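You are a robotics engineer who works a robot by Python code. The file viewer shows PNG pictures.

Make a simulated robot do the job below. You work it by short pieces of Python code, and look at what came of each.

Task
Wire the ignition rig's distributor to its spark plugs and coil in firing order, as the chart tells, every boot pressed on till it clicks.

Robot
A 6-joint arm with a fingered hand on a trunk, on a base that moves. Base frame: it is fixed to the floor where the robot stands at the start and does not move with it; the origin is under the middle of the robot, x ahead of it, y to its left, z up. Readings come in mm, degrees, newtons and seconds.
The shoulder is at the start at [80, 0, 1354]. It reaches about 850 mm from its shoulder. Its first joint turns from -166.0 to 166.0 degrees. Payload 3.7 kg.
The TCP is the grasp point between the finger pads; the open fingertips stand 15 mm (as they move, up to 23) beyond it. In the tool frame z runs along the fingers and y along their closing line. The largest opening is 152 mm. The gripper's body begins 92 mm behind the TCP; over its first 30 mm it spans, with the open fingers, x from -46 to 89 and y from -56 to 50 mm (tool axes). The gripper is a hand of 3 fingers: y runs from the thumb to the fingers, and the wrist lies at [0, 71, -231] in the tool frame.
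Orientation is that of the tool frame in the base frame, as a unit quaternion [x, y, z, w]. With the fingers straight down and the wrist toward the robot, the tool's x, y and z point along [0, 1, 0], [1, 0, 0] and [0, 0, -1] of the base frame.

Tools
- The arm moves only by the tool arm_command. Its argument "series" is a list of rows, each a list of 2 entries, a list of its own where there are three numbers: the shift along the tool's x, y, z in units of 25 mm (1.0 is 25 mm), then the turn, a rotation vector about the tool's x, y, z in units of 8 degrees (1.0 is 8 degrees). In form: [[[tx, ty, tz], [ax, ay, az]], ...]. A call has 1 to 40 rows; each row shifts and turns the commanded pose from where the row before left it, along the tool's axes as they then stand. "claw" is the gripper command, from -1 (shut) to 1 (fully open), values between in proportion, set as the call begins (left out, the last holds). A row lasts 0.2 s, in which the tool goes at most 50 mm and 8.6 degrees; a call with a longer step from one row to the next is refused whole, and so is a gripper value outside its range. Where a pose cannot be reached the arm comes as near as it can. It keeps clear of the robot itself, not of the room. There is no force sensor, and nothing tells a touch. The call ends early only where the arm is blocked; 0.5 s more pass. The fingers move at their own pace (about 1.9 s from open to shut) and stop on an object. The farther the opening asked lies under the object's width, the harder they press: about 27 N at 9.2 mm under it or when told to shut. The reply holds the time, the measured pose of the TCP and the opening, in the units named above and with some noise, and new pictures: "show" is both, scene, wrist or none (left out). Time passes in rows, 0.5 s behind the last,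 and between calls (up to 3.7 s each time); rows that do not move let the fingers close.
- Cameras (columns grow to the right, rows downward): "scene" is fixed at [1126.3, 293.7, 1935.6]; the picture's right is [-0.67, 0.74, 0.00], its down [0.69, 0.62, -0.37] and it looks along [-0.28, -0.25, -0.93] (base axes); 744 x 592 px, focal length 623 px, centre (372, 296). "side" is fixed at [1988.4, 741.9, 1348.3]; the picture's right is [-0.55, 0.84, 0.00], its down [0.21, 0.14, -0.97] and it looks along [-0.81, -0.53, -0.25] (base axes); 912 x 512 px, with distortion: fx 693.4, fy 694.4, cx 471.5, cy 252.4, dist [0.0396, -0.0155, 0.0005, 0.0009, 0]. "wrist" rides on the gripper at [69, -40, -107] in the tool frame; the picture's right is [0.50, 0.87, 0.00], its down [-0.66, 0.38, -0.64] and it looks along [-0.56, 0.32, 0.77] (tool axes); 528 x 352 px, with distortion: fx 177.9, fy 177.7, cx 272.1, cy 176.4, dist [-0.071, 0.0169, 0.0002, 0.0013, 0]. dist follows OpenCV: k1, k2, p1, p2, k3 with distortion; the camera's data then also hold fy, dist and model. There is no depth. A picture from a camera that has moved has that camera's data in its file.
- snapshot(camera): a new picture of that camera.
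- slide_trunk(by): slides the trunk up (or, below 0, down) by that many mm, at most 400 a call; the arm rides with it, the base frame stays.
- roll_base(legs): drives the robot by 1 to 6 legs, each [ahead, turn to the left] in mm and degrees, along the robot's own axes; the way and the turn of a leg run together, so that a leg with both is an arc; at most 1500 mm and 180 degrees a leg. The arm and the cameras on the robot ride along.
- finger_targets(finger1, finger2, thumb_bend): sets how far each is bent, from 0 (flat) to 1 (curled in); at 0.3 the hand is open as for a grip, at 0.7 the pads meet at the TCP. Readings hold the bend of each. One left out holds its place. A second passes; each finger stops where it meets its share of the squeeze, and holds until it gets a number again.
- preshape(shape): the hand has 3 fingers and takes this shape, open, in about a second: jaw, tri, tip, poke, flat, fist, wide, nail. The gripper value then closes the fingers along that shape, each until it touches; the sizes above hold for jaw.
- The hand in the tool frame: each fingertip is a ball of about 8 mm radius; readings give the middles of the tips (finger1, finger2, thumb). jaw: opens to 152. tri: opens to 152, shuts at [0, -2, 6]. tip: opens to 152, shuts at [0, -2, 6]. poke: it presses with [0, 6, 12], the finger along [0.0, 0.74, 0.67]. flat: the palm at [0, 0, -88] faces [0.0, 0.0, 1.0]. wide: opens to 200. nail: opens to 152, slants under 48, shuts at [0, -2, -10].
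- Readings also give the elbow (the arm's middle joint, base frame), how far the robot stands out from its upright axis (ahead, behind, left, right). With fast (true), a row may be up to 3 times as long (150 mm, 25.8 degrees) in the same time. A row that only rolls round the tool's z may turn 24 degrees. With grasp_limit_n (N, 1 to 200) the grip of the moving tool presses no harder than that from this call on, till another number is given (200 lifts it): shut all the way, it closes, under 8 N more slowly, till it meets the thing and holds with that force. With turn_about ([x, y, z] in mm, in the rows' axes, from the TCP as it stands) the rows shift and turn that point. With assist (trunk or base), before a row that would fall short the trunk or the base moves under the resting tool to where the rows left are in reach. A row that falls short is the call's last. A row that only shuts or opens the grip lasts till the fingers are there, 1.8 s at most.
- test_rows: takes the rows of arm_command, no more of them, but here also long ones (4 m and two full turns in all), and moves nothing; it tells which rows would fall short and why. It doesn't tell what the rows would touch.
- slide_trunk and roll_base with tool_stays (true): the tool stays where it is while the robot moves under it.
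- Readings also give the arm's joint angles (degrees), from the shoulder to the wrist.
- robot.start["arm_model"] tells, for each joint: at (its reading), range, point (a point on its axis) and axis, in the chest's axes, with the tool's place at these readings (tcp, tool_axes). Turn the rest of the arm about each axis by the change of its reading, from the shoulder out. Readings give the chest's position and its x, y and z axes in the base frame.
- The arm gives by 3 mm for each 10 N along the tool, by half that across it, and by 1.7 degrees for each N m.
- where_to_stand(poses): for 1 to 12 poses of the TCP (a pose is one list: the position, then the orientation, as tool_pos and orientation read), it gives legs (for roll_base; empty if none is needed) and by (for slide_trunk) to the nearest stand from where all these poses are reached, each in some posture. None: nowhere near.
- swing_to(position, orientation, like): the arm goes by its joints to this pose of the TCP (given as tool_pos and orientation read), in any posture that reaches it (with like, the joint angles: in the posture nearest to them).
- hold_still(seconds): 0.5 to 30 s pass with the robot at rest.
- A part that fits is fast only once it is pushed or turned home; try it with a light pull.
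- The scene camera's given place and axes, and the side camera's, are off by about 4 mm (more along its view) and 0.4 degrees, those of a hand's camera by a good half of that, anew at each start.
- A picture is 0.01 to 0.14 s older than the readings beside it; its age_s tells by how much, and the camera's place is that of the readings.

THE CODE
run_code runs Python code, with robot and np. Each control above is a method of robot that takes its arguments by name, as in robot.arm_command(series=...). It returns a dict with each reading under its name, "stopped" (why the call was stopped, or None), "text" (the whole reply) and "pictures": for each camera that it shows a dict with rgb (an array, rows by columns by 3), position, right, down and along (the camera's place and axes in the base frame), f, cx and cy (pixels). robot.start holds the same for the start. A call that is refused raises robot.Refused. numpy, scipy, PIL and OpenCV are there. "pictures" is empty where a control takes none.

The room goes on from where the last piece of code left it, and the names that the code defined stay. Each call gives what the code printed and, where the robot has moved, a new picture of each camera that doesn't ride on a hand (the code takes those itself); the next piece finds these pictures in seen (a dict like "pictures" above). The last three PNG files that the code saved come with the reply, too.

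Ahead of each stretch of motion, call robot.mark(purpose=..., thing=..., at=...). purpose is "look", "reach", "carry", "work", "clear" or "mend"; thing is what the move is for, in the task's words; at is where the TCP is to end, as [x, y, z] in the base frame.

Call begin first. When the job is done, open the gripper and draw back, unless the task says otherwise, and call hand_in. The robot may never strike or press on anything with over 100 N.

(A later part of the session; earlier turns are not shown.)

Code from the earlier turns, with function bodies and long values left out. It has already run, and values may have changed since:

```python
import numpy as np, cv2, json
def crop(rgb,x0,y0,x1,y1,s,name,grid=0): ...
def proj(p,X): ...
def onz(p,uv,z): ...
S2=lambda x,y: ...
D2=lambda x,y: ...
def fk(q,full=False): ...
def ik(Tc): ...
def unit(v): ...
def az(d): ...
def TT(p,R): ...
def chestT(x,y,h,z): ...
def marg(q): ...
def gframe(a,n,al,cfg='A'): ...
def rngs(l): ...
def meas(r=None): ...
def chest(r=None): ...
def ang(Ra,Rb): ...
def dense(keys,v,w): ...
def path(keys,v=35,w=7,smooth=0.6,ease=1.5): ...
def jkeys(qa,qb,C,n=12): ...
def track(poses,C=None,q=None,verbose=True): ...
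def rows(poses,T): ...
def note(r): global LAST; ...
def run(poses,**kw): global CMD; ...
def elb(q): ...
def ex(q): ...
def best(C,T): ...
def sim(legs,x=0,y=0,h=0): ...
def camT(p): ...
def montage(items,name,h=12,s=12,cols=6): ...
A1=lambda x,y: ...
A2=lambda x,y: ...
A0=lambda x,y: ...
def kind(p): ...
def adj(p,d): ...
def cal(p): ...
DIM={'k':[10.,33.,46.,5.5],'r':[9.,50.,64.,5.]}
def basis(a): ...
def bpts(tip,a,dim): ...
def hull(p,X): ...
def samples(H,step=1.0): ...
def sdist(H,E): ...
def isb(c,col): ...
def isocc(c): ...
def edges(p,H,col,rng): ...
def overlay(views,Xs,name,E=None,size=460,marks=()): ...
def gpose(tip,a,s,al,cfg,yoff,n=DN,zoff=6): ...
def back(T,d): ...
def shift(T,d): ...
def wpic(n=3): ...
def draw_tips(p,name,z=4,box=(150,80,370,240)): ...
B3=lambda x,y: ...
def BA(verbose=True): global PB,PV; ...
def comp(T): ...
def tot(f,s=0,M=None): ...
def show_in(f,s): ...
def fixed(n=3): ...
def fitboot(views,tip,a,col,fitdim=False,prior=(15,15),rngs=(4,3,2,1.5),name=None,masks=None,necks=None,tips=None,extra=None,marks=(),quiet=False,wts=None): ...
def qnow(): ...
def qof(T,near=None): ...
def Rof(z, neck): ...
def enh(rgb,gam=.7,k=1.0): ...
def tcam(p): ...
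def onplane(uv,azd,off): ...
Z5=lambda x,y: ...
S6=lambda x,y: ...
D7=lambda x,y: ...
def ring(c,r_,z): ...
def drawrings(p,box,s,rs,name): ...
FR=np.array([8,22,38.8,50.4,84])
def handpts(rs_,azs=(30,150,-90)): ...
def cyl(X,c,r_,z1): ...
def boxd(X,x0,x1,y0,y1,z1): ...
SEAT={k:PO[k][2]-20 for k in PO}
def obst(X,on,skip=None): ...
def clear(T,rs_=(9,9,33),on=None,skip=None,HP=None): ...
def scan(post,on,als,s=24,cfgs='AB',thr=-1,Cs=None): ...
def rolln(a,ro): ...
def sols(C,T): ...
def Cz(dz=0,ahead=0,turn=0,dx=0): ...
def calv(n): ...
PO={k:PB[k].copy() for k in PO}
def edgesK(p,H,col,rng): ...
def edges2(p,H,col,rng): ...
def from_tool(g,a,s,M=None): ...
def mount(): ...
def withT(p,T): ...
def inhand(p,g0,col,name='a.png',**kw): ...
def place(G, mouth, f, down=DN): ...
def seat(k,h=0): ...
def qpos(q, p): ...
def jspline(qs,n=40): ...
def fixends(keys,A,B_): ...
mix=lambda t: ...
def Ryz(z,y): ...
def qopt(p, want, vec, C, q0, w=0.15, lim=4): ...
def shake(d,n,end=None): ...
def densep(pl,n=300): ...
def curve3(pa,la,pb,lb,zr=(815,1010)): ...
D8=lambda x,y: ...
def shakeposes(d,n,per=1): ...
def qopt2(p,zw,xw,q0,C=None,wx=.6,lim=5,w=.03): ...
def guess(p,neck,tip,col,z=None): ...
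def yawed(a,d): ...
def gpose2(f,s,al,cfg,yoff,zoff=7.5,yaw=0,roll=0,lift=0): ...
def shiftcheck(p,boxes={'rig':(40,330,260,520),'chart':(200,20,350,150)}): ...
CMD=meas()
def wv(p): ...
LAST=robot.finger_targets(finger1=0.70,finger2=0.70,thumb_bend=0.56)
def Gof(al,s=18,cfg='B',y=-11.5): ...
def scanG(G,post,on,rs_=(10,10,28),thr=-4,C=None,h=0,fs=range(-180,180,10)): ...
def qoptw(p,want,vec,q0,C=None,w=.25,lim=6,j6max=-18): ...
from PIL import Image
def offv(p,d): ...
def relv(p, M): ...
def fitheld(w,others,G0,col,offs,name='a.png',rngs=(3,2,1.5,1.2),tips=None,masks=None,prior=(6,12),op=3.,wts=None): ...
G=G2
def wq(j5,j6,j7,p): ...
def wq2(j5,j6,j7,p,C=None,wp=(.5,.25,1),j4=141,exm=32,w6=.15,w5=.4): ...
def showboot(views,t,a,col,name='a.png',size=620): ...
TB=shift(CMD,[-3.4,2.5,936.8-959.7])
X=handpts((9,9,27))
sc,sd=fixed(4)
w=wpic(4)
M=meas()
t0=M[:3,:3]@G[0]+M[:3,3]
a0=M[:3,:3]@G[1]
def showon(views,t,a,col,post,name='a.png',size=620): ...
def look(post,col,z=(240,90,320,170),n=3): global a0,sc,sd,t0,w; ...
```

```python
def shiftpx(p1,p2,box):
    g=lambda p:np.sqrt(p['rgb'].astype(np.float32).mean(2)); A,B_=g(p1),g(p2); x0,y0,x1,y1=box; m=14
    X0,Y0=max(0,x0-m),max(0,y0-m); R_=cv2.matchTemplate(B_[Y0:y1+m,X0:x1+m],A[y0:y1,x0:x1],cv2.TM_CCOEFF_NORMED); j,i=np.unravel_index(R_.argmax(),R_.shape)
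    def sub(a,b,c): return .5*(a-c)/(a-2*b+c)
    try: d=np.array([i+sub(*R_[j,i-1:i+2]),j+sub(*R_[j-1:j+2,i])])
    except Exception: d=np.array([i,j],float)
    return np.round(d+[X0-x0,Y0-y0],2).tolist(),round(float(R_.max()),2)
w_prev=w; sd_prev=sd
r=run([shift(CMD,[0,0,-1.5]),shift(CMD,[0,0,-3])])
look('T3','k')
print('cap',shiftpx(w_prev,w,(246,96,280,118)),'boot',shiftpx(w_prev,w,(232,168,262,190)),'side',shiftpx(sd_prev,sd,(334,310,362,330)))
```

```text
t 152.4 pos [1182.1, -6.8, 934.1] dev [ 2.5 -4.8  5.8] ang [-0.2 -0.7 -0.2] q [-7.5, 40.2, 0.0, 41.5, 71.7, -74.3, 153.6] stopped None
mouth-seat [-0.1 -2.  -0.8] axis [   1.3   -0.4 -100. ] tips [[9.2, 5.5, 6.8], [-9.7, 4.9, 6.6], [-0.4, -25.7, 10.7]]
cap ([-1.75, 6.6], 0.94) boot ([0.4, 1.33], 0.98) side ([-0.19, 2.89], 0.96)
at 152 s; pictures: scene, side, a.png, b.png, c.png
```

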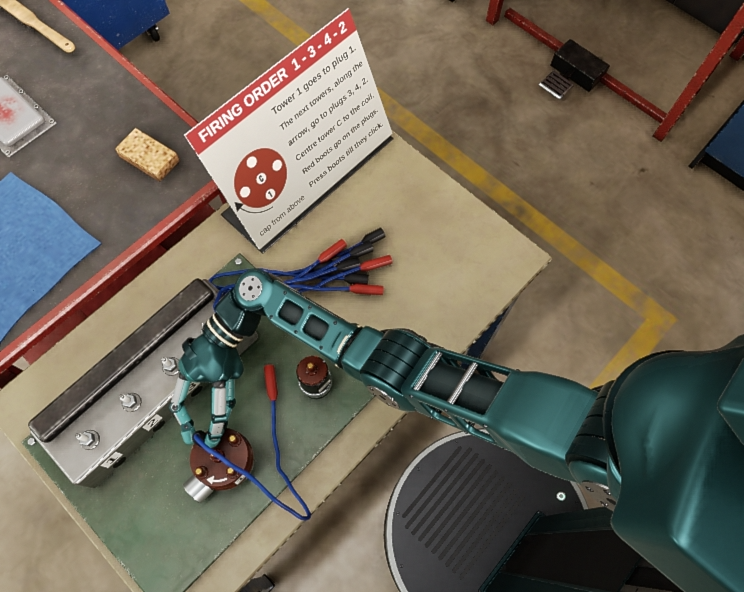

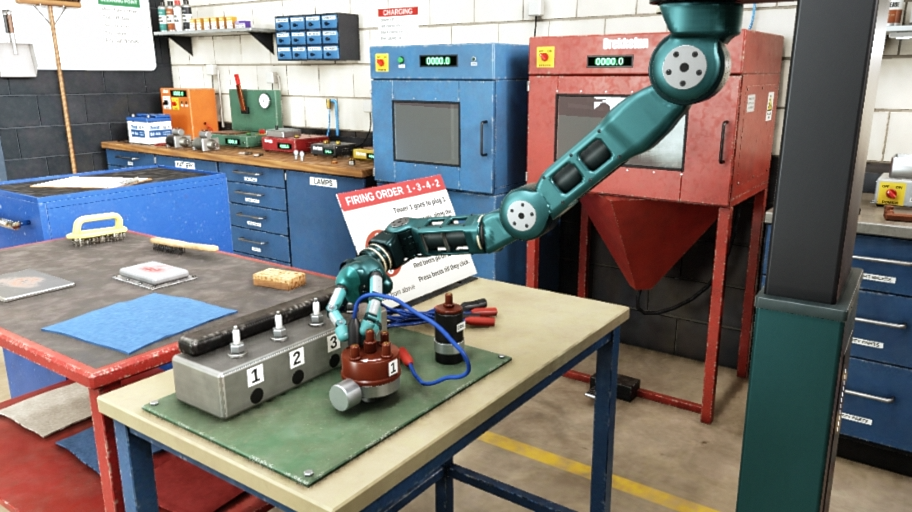

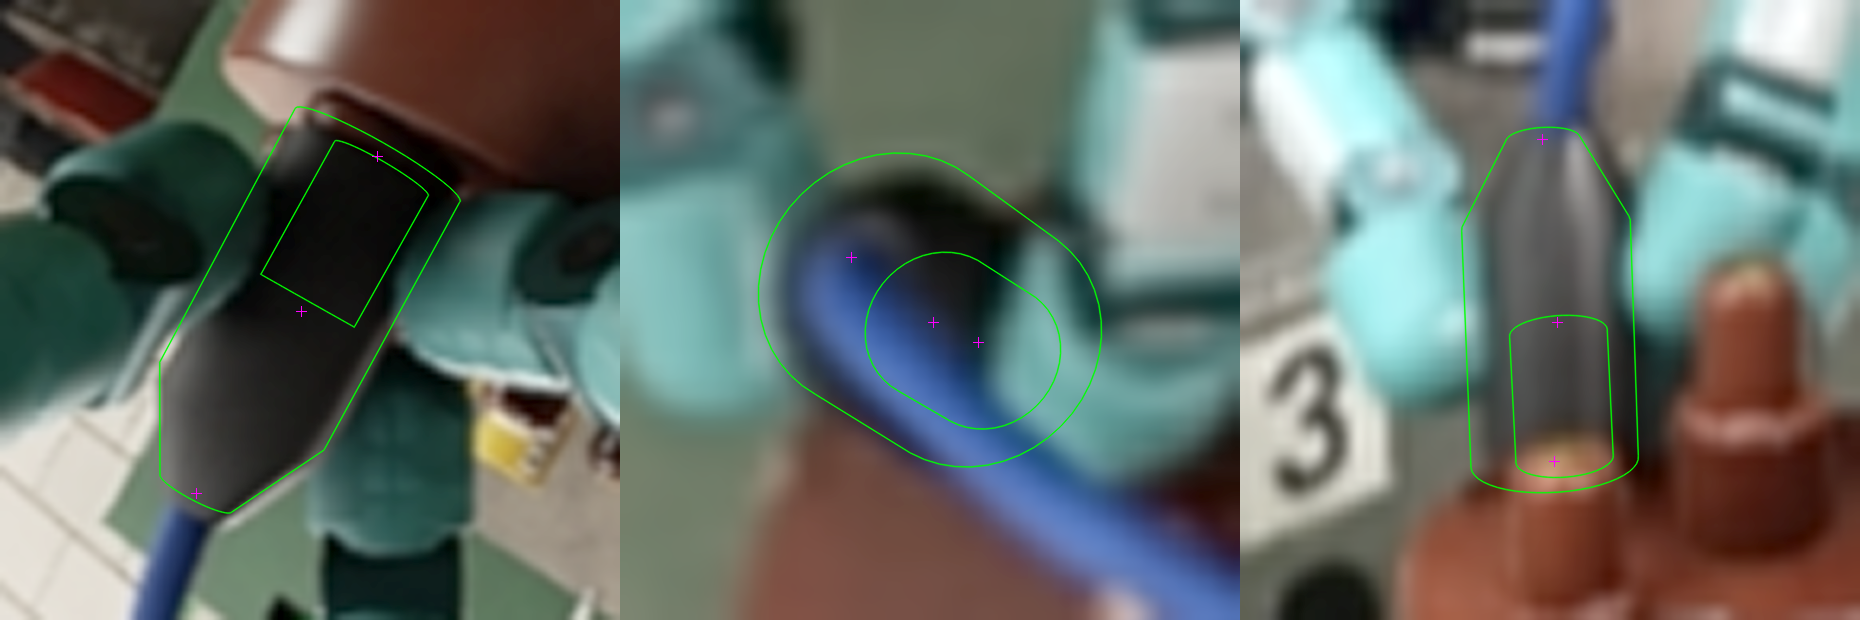

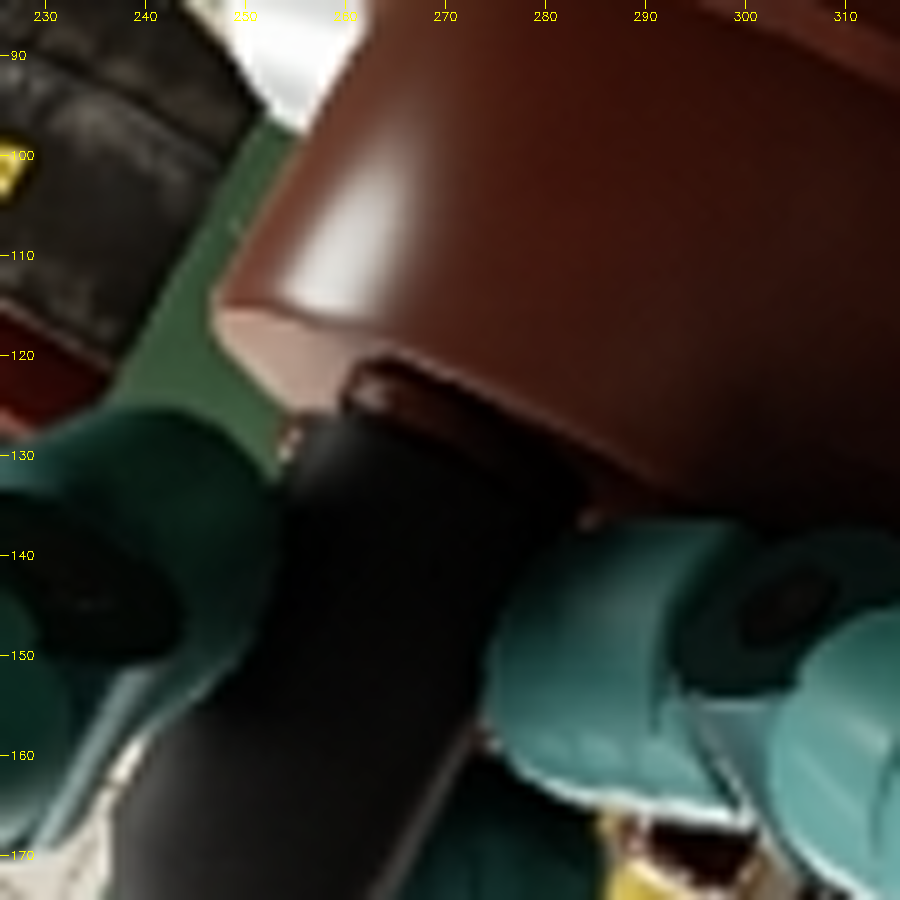

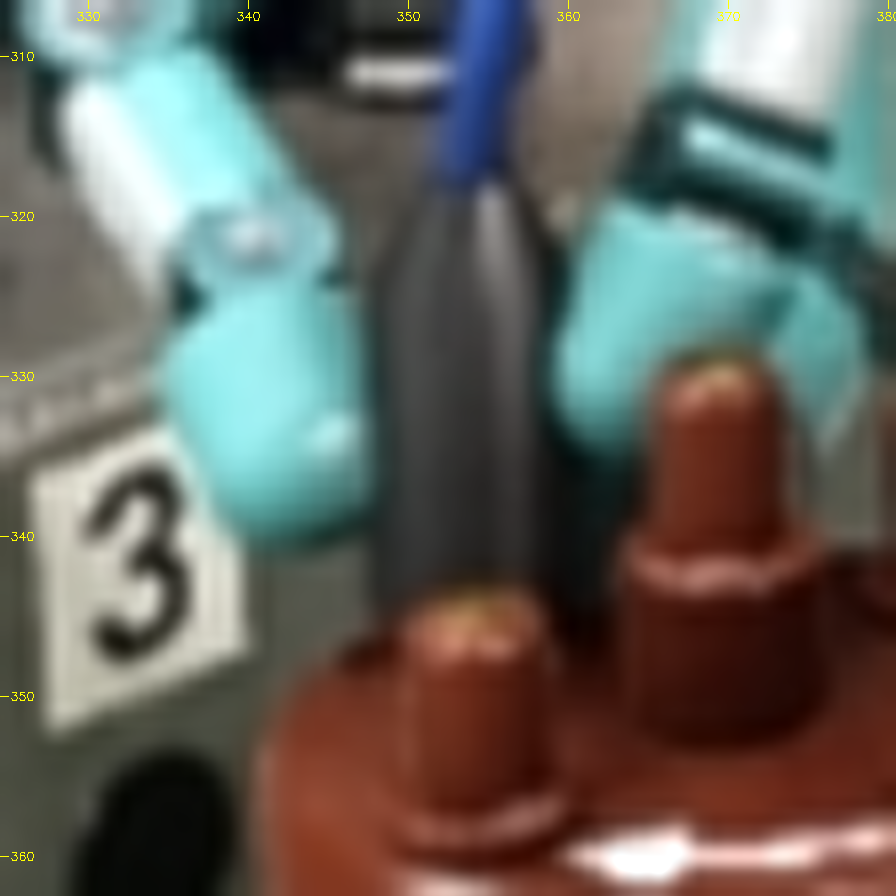

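```python
w_seat=w; sd_seat=sd
robot.mark(purpose="work",thing="light pull on the black boot at tower 3",at=shift(CMD,[0,0,8.5])[:3,3].round().tolist())
r=run([shift(CMD,[0,0,4.5]),shift(CMD,[0,0,8.5])])
look('T3','k')
print('cap',shiftpx(w_seat,w,(244,100,278,122)),'boot',shiftpx(w_seat,w,(232,168,262,190)),'side',shiftpx(sd_seat,sd,(347,312,360,326)))
```

```text
t 153.3 pos [1181.8, -7.1, 935.1] dev [ 2.2 -5.1 -1.7] ang [-0.4  0.1 -0.3] q [-7.6, 39.1, 0.0, 44.6, 70.4, -74.8, 155.6] stopped None
mouth-seat [-0.7 -2.3 -0.1] axis [  -0.2   -0.6 -100. ] tips [[9.2, 5.5, 6.8], [-8.9, 5.5, 6.4], [-0.4, -25.7, 10.7]]
cap ([0.33, -1.02], 0.98) boot ([0.63, -1.38], 0.98) side ([-0.14, -0.05], 0.95)
at 153 s; pictures: scene, side, a.png, b.png, c.png
```

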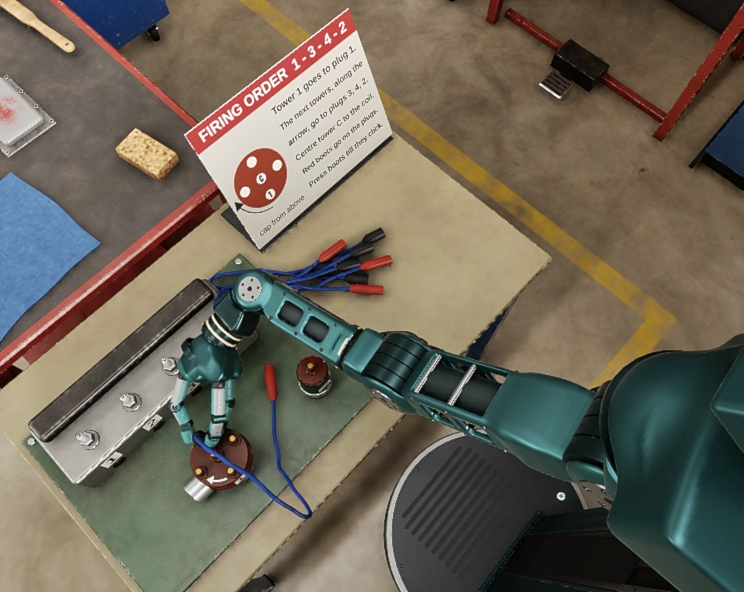

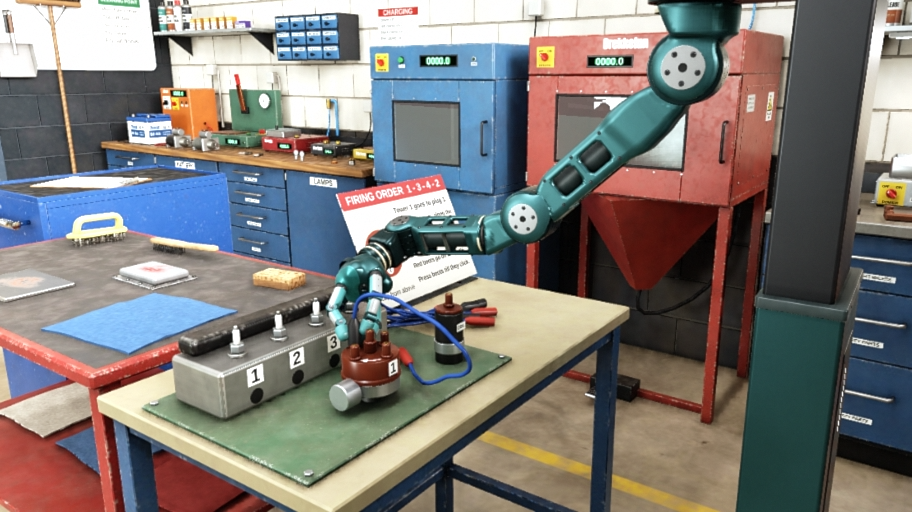

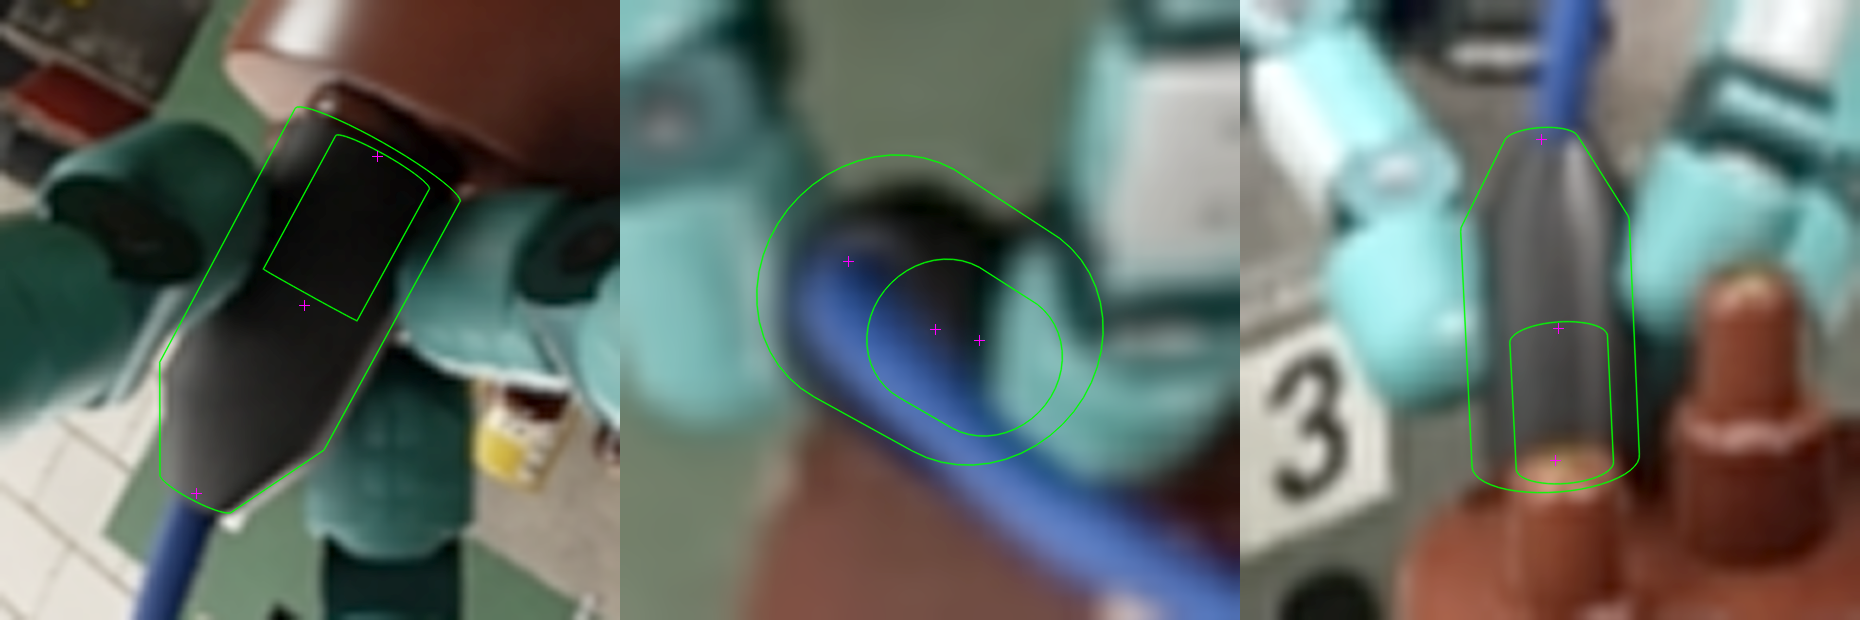

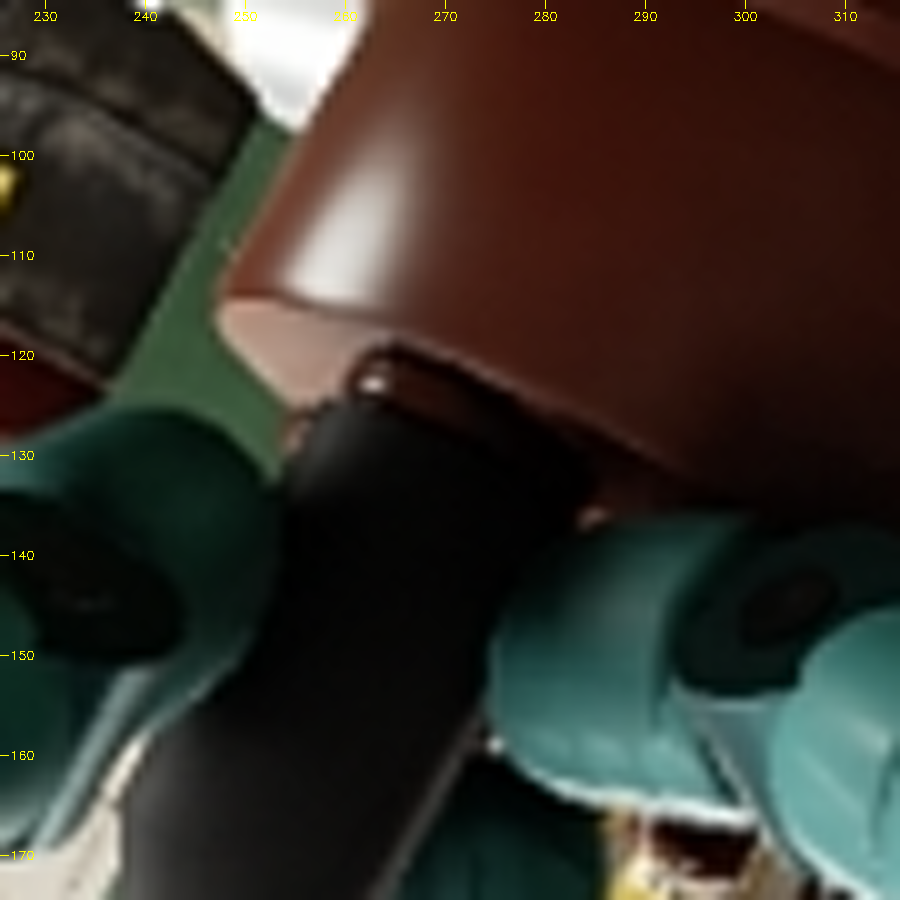

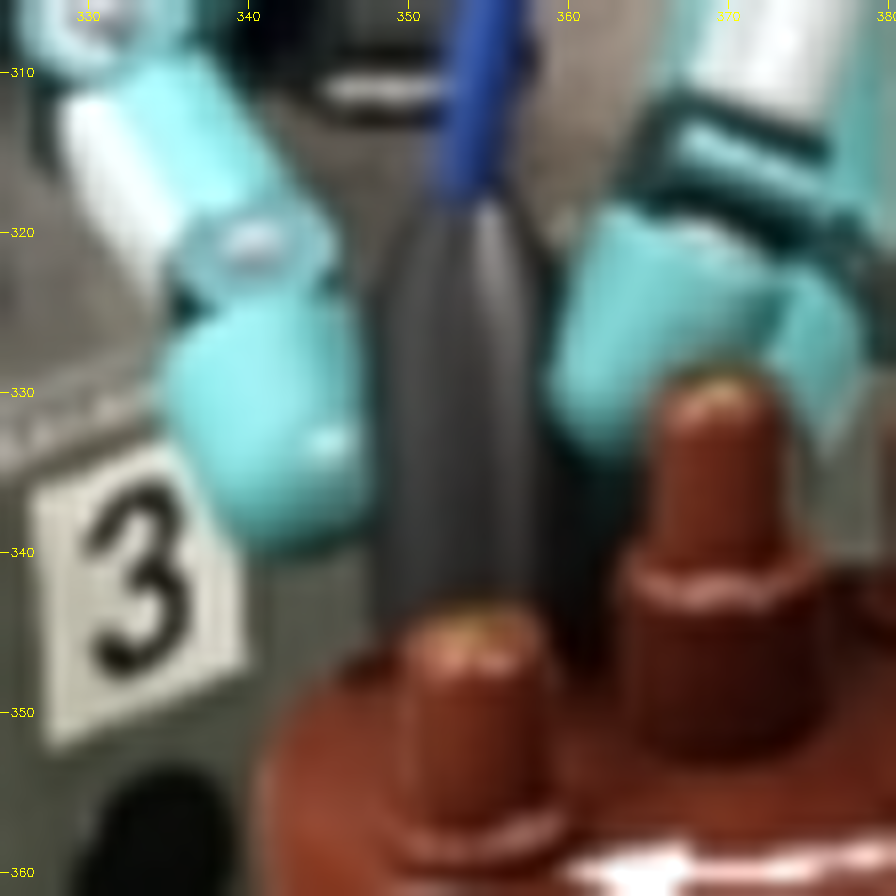

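```python
ON={'T3'}
print(FR)
crop(sc['rgb'],240,340,320,420,10,'b.png',10); crop(sd['rgb'],380,330,440,390,14,'c.png',10)
tp=onz(sc,(269.5,364),835); nk=onz(sc,(271.3,397),835); print(tp,nk,np.linalg.norm(tp-nk))
fr=fitboot([sc,sd],tp,unit(tp-nk),'r',name='a.png')
```

```text
[ 8.  22.  38.8 50.4 84. ]
[1030.5  -46.4  835. ] [1070.8   -0.3  835. ] 61.139687297826214
tip [1035.2  -44.6  836.8] az 233.2 el -4.5 a [-59.8 -79.8  -7.8] [(84, 0.52), (45, 0.45)]
at 153 s; pictures: b.png, c.png, a.png
```

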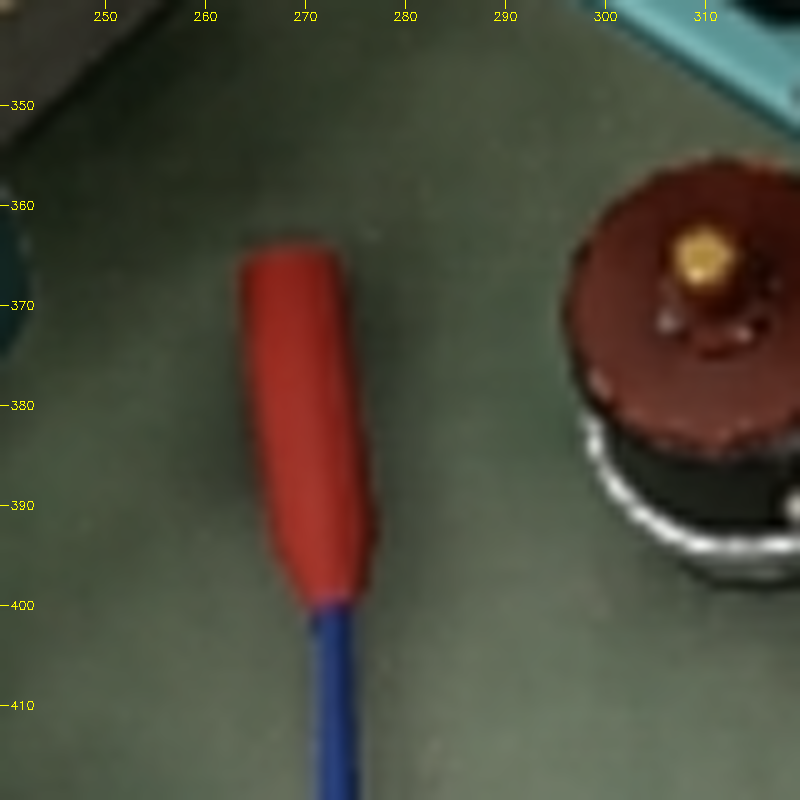

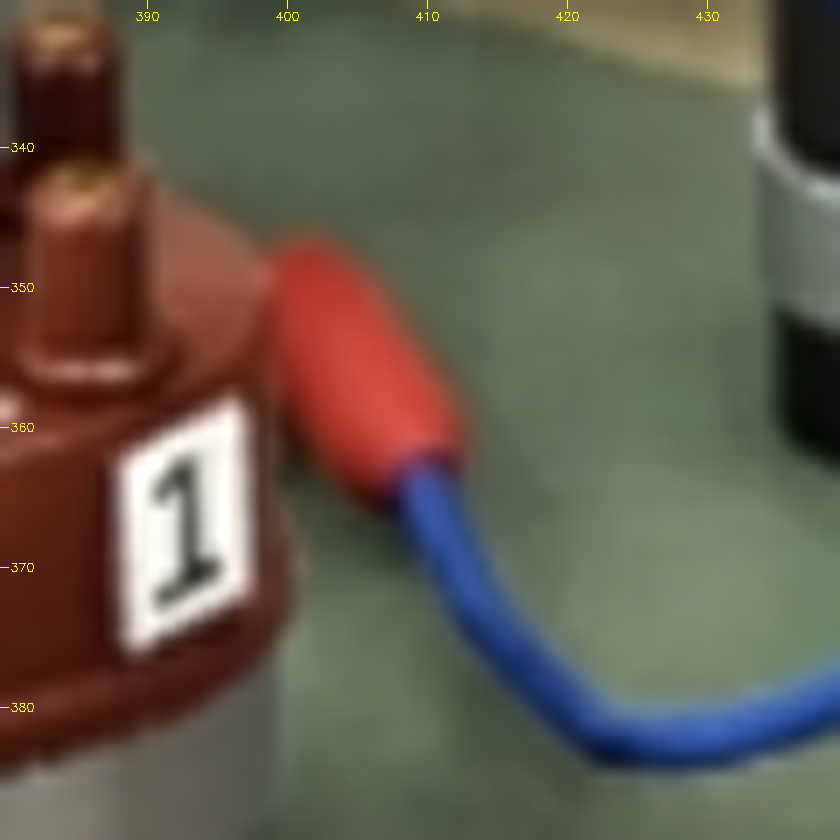

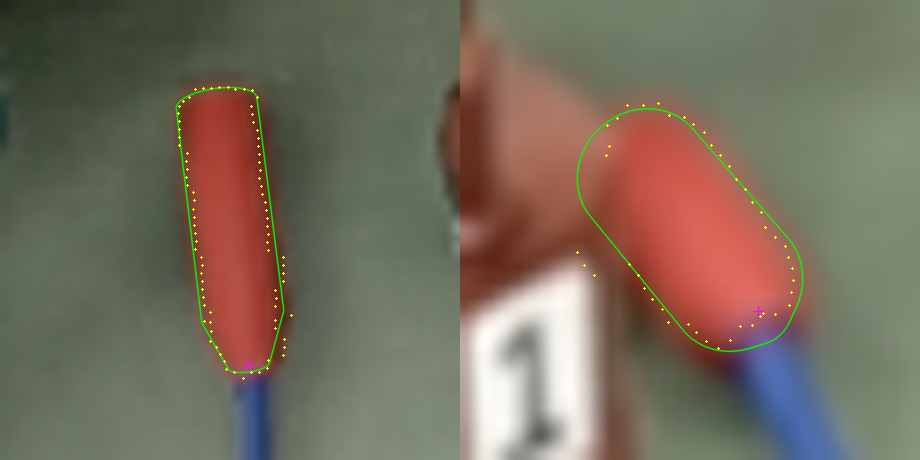

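```python
fr=(np.array([1034,-44.5,835.3]),az(231.5),DIM['r']); C=chest()
for cfg in 'AB':
    for al in (15,22,28):
        T=gpose2(fr,30,al,cfg,-13,zoff=7.5)
        X=handpts((9,9,38)); P_=X[:,:3]@T[:3,:3].T+T[:3,3]; D=obst(P_,ON)
        print(cfg,al,[np.round(q) for q in sols(C,T)],{n:min((round(float((D[k]-X[:,3])[X[:,4]==i].min()),1),k) for k in D if k!='table') for i,n in enumerate(['f1','f2','th','palm','wrist','cam'])}, 'table',[round(float((D['table']-X[:,3])[X[:,4]==i].min()),1) for i in range(3)])
for cfg in 'AB':
    for h in (0,45):
        print(cfg,h,end=' '); scanG(Gof(22,30,cfg,-10),'p4',ON,thr=0,h=h)
```

```text
A 15 [] {'f1': (32.5, 'cap'), 'f2': (28.6, 'block'), 'th': (-6.0, 'coilbody'), 'palm': (20.8, 'coilbody'), 'wrist': (36.7, 'T3'), 'cam': (53.9, 'cap')} table [0.7, 4.8, 2.7]
A 22 [] {'f1': (25.5, 'cap'), 'f2': (34.2, 'block'), 'th': (-5.8, 'coilbody'), 'palm': (20.4, 'cap'), 'wrist': (21.0, 'T3'), 'cam': (49.4, 'cap')} table [-0.2, 5.6, 2.7]
A 28 [] {'f1': (20.3, 'cap'), 'f2': (39.2, 'block'), 'th': (-4.7, 'coilbody'), 'palm': (10.7, 'cap'), 'wrist': (11.4, 'T3'), 'cam': (48.3, 'cap')} table [-1.0, 6.3, 2.6]
B 15 [array([-18.,  11.,   0.,  95.,  11., -65., 141.])] {'f1': (18.2, 'coilbody'), 'f2': (18.8, 'coilbody'), 'th': (49.3, 'block'), 'palm': (13.4, 'coilbody'), 'wrist': (39.0, 'coil'), 'cam': (45.9, 'p4')} table [4.8, 0.7, 2.7]
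B 22 [array([-22.,   8.,   0.,  97.,   4., -61., 143.])] {'f1': (14.2, 'coilbody'), 'f2': (19.7, 'coilbody'), 'th': (52.1, 'cap'), 'palm': (11.8, 'coilbody'), 'wrist': (44.3, 'coil'), 'cam': (57.5, 'p4')} table [5.6, -0.2, 2.7]
B 28 [array([-26.,   6.,   0.,  97.,  -4., -56., 145.])] {'f1': (12.6, 'coilbody'), 'f2': (20.1, 'coilbody'), 'th': (45.0, 'cap'), 'palm': (12.3, 'coilbody'), 'wrist': (51.6, 'coil'), 'cam': (68.7, 'p4')} table [6.3, -1.0, 2.6]
A 0 p4 -140:8(T3,palm)J-4 -130:12(p3,th)J-19/160 -120:18(p3,th)J-38/141 -110:24(block,f2)J113 -100:24(block,f2)J-98/81 -90:23(block,f2)J-121/58 -80:23(block,f2)J44 -70:22(block,f2)J35 -60:22(block,f2)J27 -50:22(block,f2)J19 -40:22(block,f2)J9 -30:22(cover,f2)J-9/-17
A 45 p4 -160:54(p3,f2)J-168 -140:48(T3,palm)J164 -130:53(p3,th)J-29/150 -120:54(p3,th)J-47/132 -110:58(p3,th)J110 -100:61(p3,th)J87 -90:64(p3,th)J-112/67 -80:67(p3,th)J54 -70:67(block,f2)J44 -60:64(cover,f2)J36 -50:61(cover,f2)J28 -40:58(cover,f2)J19 -30:55(cover,f2)J7
B 0 p4 -110:14(T3,wrist)J-6 -100:23(block,f1)J-17 -90:12(coilbody,cam)J-25 -80:8(coilbody,cam)J-33 -70:18(coilbody,cam)J-42 -60:24(block,f1)J124/-55 -50:24(block,f1)J103/-76 -40:24(block,f1)J-106 -30:24(block,f1)J44/-135 -20:23(block,f1)J22/-157 -10:22(block,f1)J7 10:22(block,f1)J154
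B 45 p4 -120:37(p3,f1)J-3 -110:45(p3,f1)J-17 -100:46(coilbody,cam)J-26 -90:36(coilbody,cam)J-34 -80:32(coil,cam)J-42 -70:39(coilbody,cam)J-51 -60:53(coilbody,cam)J115/-64 -50:69(block,f1)J97/-82 -40:69(block,f1)J-105 -30:68(block,f1)J51/-128 -20:67(block,f1)J33/-146 -10:67(block,f1)J-161
at 153 s; pictures: none, as the robot has not moved
```

```python
def parts(T,rs_,skip=None,on=None):
    X=handpts(rs_); P_=X[:,:3]@T[:3,:3].T+T[:3,3]; D=obst(P_,ON if on is None else on,skip)
    return {n:min((round(float((D[k]-X[:,3])[X[:,4]==i].min()),1),k) for k in D) for i,n in enumerate(['f1','f2','th','palm','wrist','cam'])}
print(parts(meas(),(10,10,40),skip='T3'))
for f in (-70,-60,-50,-40): print(f,[np.round(q) for q in sols(C,place(Gof(22,30,'B',-10),seat('p4',40),f))])
TG=gpose2(fr,30,22,'B',-13,zoff=7.5); TP=shift(TG,[8,-6,55]); qp=sols(C,TP)[0]
K1=shift(CMD,az(128)*2+az(218)*6+[0,0,14]); K2=shift(CMD,az(128)*2+az(218)*22+[0,0,38]); q2=sols(C,shift(K2,[2,-4,0]))[0]; print(q2,qp)
qm=qpos((q2+qp)/2,np.array([1105,-15,985.]))
keys=[CMD,K1]+fixends(jspline([q2,qm,qp],30),K2,TP); ps=path(keys,v=30,w=8,smooth=.4,ease=2); ok,ms,qq=track(ps)
print([clear(shift(T,[2,-4,0]),(10,10,40)) for T in ps]); print(robot.test_rows(series=rows(ps,CMD))['text'])
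```

```text
{'f1': (0.1, 'cap'), 'f2': (12.2, 'ped'), 'th': (19.4, 'cap'), 'palm': (38.2, 'p4'), 'wrist': (59.2, 'p4'), 'cam': (6.1, 'block')}
-70 [array([-26.,  12.,   0.,  99., -56., -61., -51.])]
-60 [array([-20.,   9.,   0., 102., 138.,  50., 116.]), array([-20.,   9.,   0., 102., -42., -50., -64.])]
-50 [array([-13.,   9.,   0., 102., 157.,  41.,  98.]), array([-13.,   9.,   0., 102., -23., -41., -82.])]
-40 [array([  -6.,   11.,    0.,  100.,    1.,  -37., -106.])]
[ -5.4  40.    0.   51.5  68.9 -80.  162.5] [-23.1  11.9   0.  104.3   2.7 -71.4 144.4]
rows 15 maxstep 9.8 minmarg 9.2 end [-23.1  11.9   0.  104.3   2.7 -71.4 144.4]
[(0.0, 'T3', 'f2'), (2.5, 'p4', 'cam'), (14.2, 'p4', 'cam'), (27.9, 'T3', 'f2'), (32.2, 'T3', 'f2'), (37.9, 'T3', 'f2'), (42.4, 'T3', 'th'), (48.2, 'T3', 'th'), (55.2, 'T3', 'th'), (64.3, 'T4', 'f2'), (62.1, 'coilbody', 'f1'), (50.3, 'coilbody', 'f1'), (40.7, 'coilbody', 'f2'), (34.3, 'coilbody', 'f2'), (32.2, 'coilbody', 'f2')]
every row is in reach
fingertips at the last pose, as now bent (base frame): [[1043.0, -25.0, 894.0], [1054.0, -12.0, 888.0], [1072.0, -39.0, 888.0]]
at 153 s; pictures: scene, side
```

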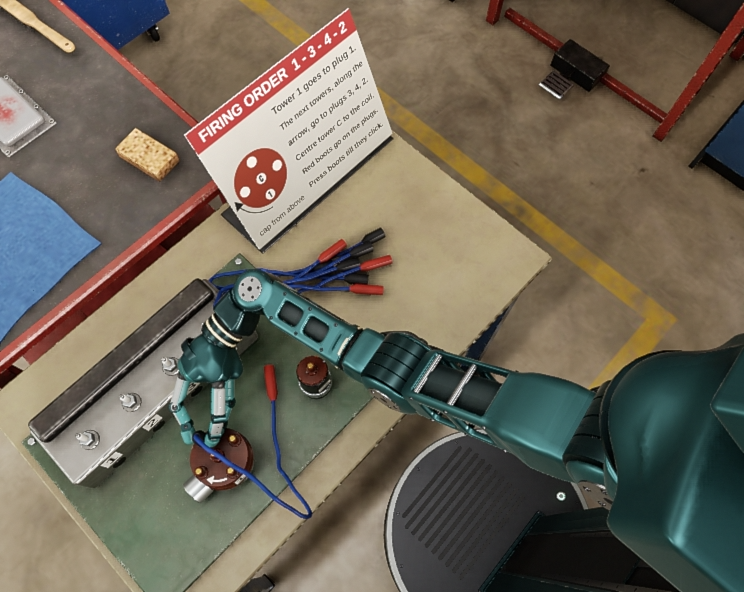

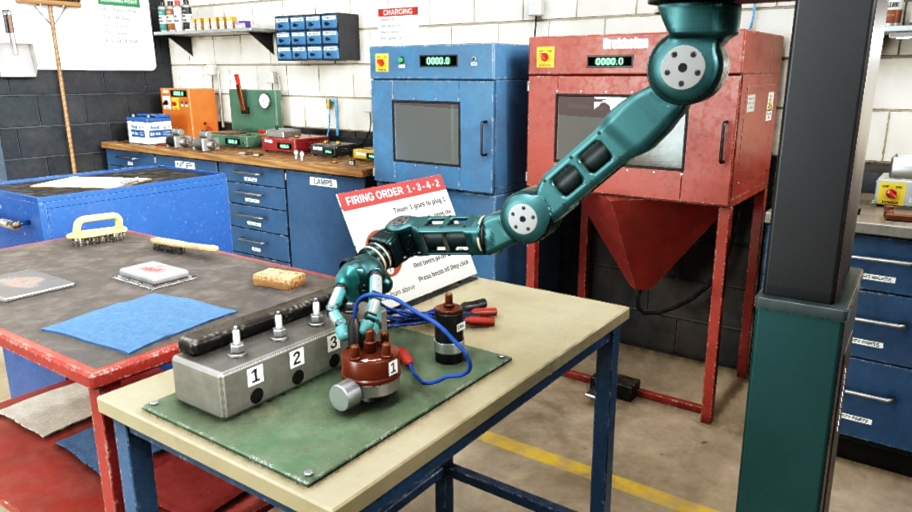

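```python
K1=shift(CMD,az(128)*3+[0,0,22]); K2=shift(CMD,az(128)*4+az(218)*14+[0,0,44]); q2=sols(C,shift(K2,[2,-4,0]))[0]; print(q2)
qm=qpos((q2+qp)/2,np.array([1105,-15,985.]))
keys=[CMD,K1]+fixends(jspline([q2,qm,qp],30),K2,TP); ps=path(keys,v=30,w=8,smooth=.4,ease=2); ok,ms,qq=track(ps)
cl=[clear(shift(T,[2,-4,0]),(10,10,40)) for T in ps]; print(cl); t=robot.test_rows(series=rows(ps,CMD))['text']; print(t)
if ok and t.startswith('every') and min(c[0] for c in cl[1:])>4:
    robot.mark(purpose="clear",thing="black boot on tower 3",at=K2[:3,3].round().tolist())
    r=robot.finger_targets(finger1=.70,finger2=.70,thumb_bend=.54); note(r); print(LAST['fingertips'])
    robot.mark(purpose="reach",thing="red boot of the tower 3 lead",at=TG[:3,3].round().tolist())
    r=run(ps); print(LAST['fingertips'])
    sc,sd=fixed(3); w=wpic(3); Image.fromarray(w['rgb']).resize((1584,1056),Image.LANCZOS).save('c.png')
```

```text
[ -6.   38.3   0.   56.   68.4 -80.4 165.4]
rows 15 maxstep 9.4 minmarg 6.5 end [-23.1  11.9   0.  104.3   2.7 -71.4 144.4]
[(-0.4, 'T3', 'f2'), (7.5, 'T3', 'f1'), (19.6, 'T3', 'f2'), (23.9, 'T3', 'f2'), (29.3, 'T3', 'f2'), (34.3, 'T3', 'th'), (40.4, 'T3', 'th'), (47.4, 'T3', 'th'), (55.7, 'T3', 'th'), (64.4, 'T4', 'f2'), (60.0, 'coilbody', 'f1'), (48.7, 'coilbody', 'f1'), (40.1, 'coilbody', 'f2'), (34.2, 'coilbody', 'f2'), (32.2, 'coilbody', 'f2')]
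every row is in reach
fingertips at the last pose, as now bent (base frame): [[1043.0, -25.0, 894.0], [1054.0, -12.0, 888.0], [1072.0, -39.0, 888.0]]
t 154.5 pos [1180.4, -4.5, 936.4] dev [ 0.8 -2.5 -0.4] ang [ 0.   0.1 -0.2] q [-7.6, 39.1, 0.0, 44.8, 70.3, -75.1, 156.0] stopped None
[[7.8, 3.8, 6.2], [-7.6, 4.0, 5.5], [0.3, -39.9, 5.9]]
t 157.7 pos [1054.0, -19.8, 896.0] dev [ 1.7 -3.1 -1.3] ang [-0.2 -0.1  0. ] q [-23.1, 12.4, 0.0, 103.2, 2.7, -70.7, 144.4] stopped None
[[7.4, 5.0, 6.2], [-8.6, 4.0, 5.3], [0.1, -39.4, 5.4]]
at 158 s; pictures: scene, side, c.png
```

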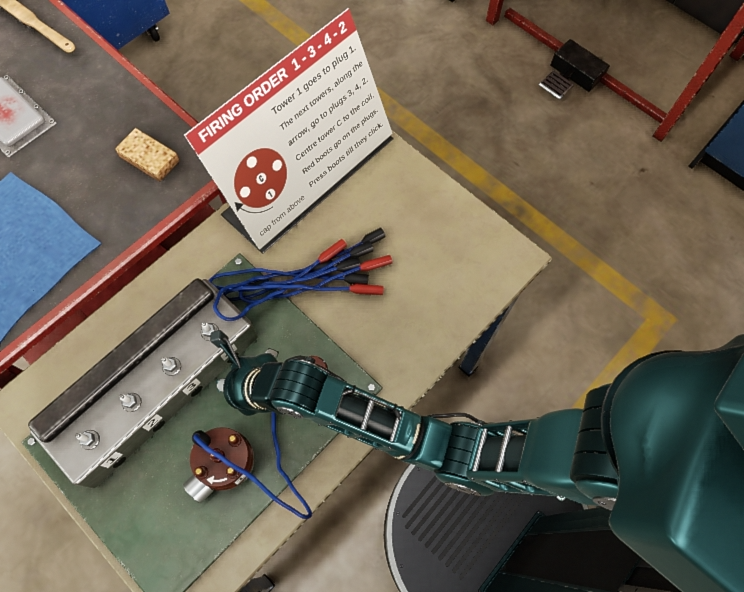

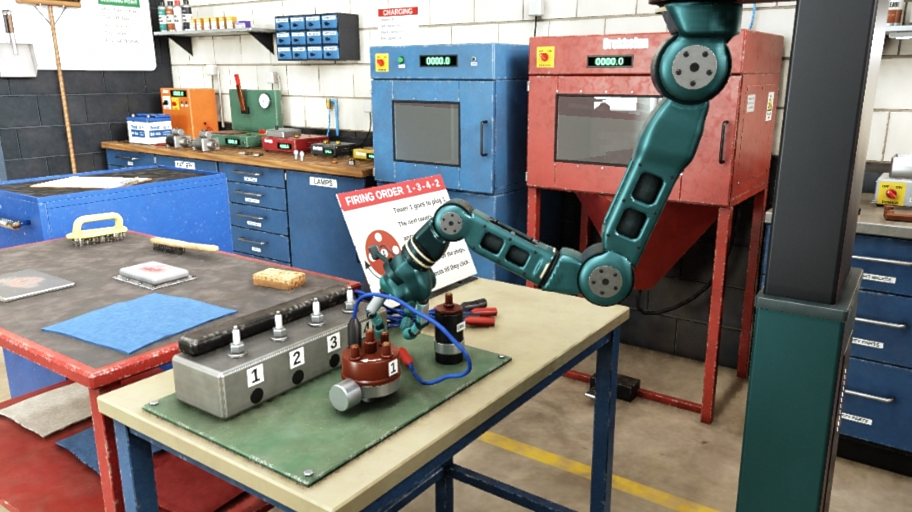

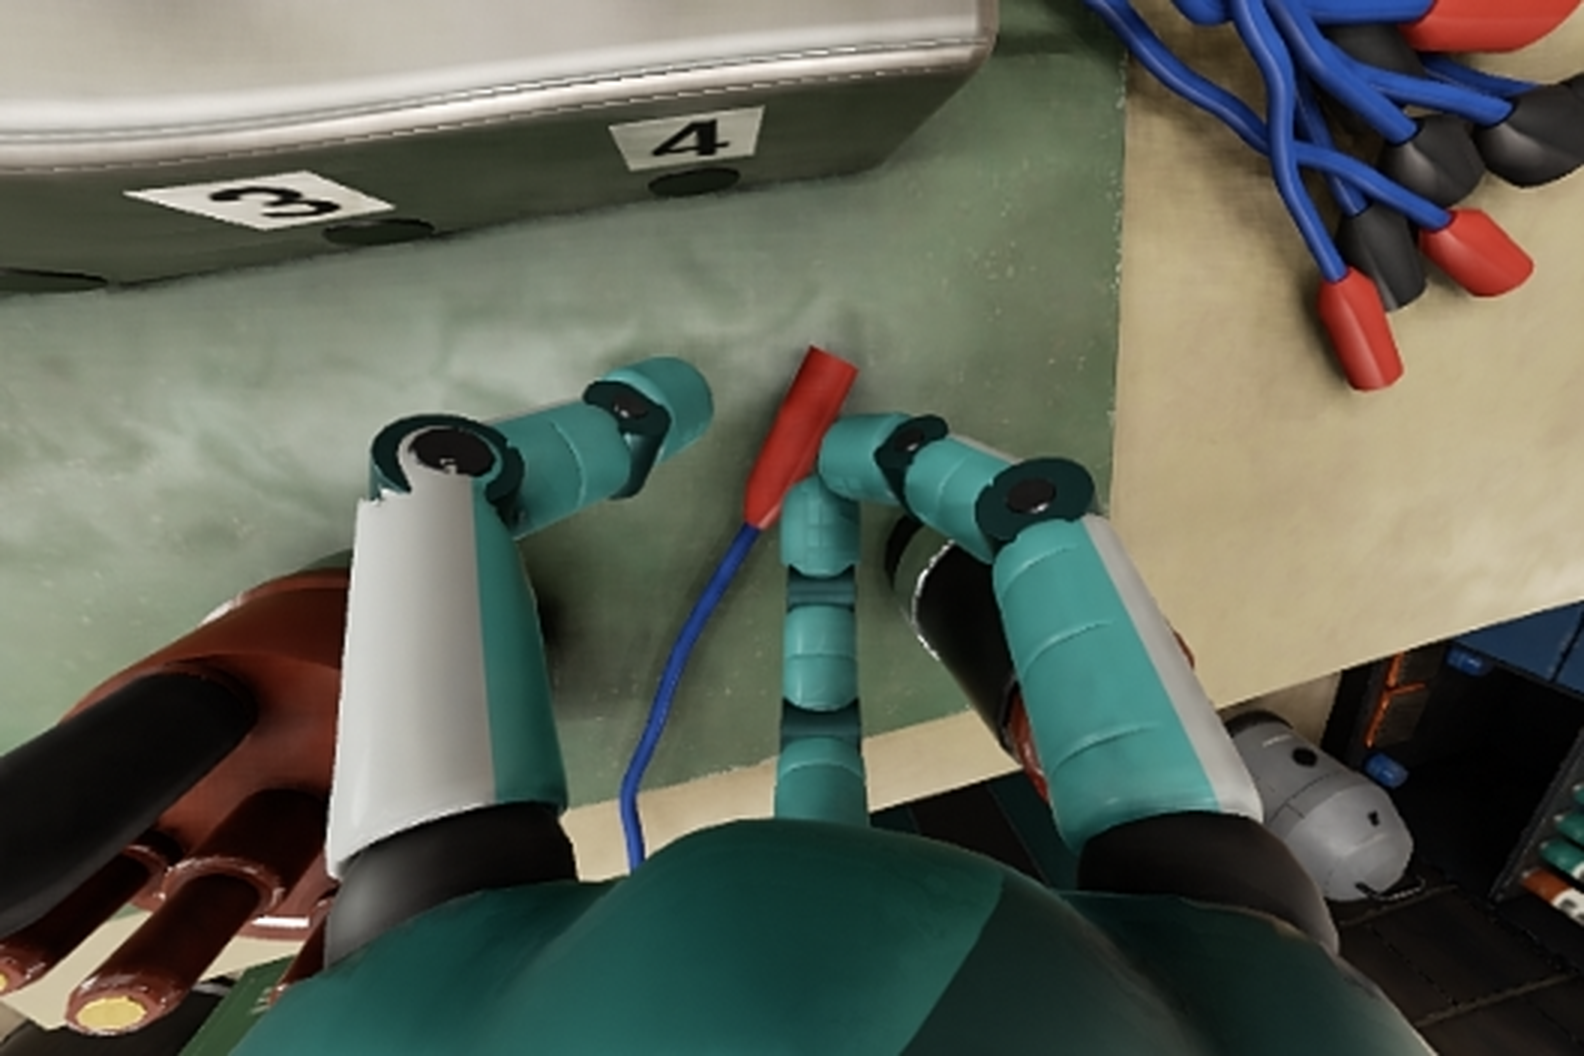

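```python
W_pre=w
fr=fitboot([wv(w),sd],fr[0],fr[1],'r',name='a.png',rngs=(4,3,2,1.5),extra=lambda t,a:[(t[2]-835)/.7,(np.degrees(np.arcsin(a[2]))+2)/3],masks=[None,lambda e:e[:,0]>401],wts=[1,.5])
TG=gpose2(fr,30,22,'B',-13.5,zoff=7.5); print(TG[:3,3],parts(TG,(9,9,39)))
print([ (TG[:3,:3]@np.array(f)+TG[:3,3]) for f in LAST['fingertips']])
```

```text
tip [1034.3  -46.3  837.5] az 233.0 el -3.5 a [-60.1 -79.7  -6.2] [(141, 0.24), (34, 0.23)]
[1043.   -12.4  846.5] {'f1': (9.3, 'table'), 'f2': (4.3, 'table'), 'th': (6.8, 'table'), 'palm': (14.9, 'coilbody'), 'wrist': (42.9, 'coil'), 'cam': (51.3, 'p4')}
[array([1033.6,  -16.6,  842.9]), array([1043.8,   -4.8,  838.7]), array([1073.4,  -37.6,  841.4])]
at 158 s; pictures: a.png
```

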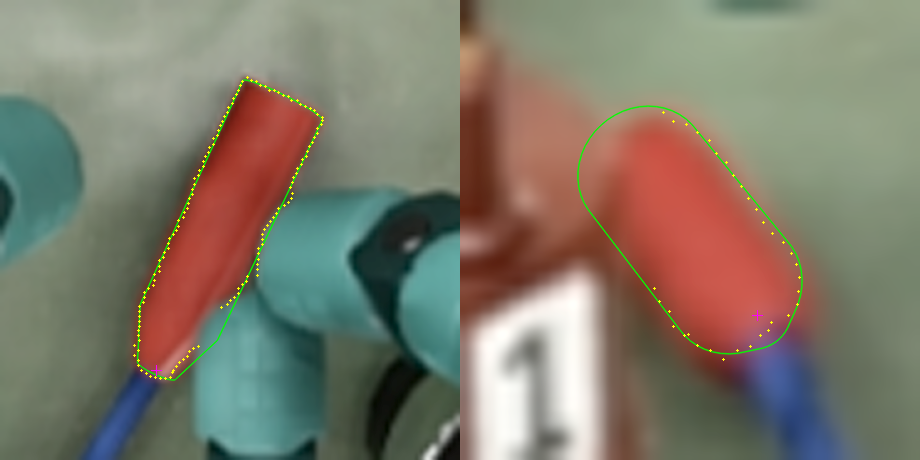

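```python
DEV=np.array([1.7,-3.3,0.])
TGc=shift(TG,-DEV+[0,0,-1.]); ps=path([CMD,shift(TGc,[0,0,18]),TGc],v=16,ease=1.5,smooth=.3); track(ps)
r=run(ps); w=wpic(3); sc,sd=fixed(2)
f2=fitboot([wv(w),wv(W_pre),sd],fr[0],fr[1],'r',name='a.png',rngs=(3,2,1.5),masks=[None,None,lambda e:e[:,0]>401],wts=[1,1,.3]); show_in(f2,30)
print([ (meas()[:3,:3]@np.array(f)+meas()[:3,3]) for f in LAST['fingertips']]); crop(w['rgb'],190,90,340,220,7,'b.png',10)
```

```text
rows 5 maxstep 2.7 minmarg 28.1 end [-19.7   9.5   0.   97.1   9.1 -64.2 139.8]
t 159.1 pos [1042.4, -11.0, 845.1] dev [ 1.1 -1.9 -0.4] ang [-0.1  0.1 -0.3] q [-20.0, 9.9, 0.0, 96.4, 8.5, -63.8, 140.3] stopped None
tip [1033.8  -46.3  838.3] az 232.3 el -1.8 a [-61.1 -79.1  -3.1] [(207, 0.22), (143, 0.49), (34, 0.39)]
grip pt in tool [  1.3 -14.8   6.6] axis [93.8  0.7 34.8] tilt 20.4 beyond tips 0.1
[array([1033. ,  -15.1,  841.6]), array([1042.2,   -4.4,  836.8]), array([1072.6,  -36.3,  840. ])]
at 159 s; pictures: scene, side, a.png, b.png
```

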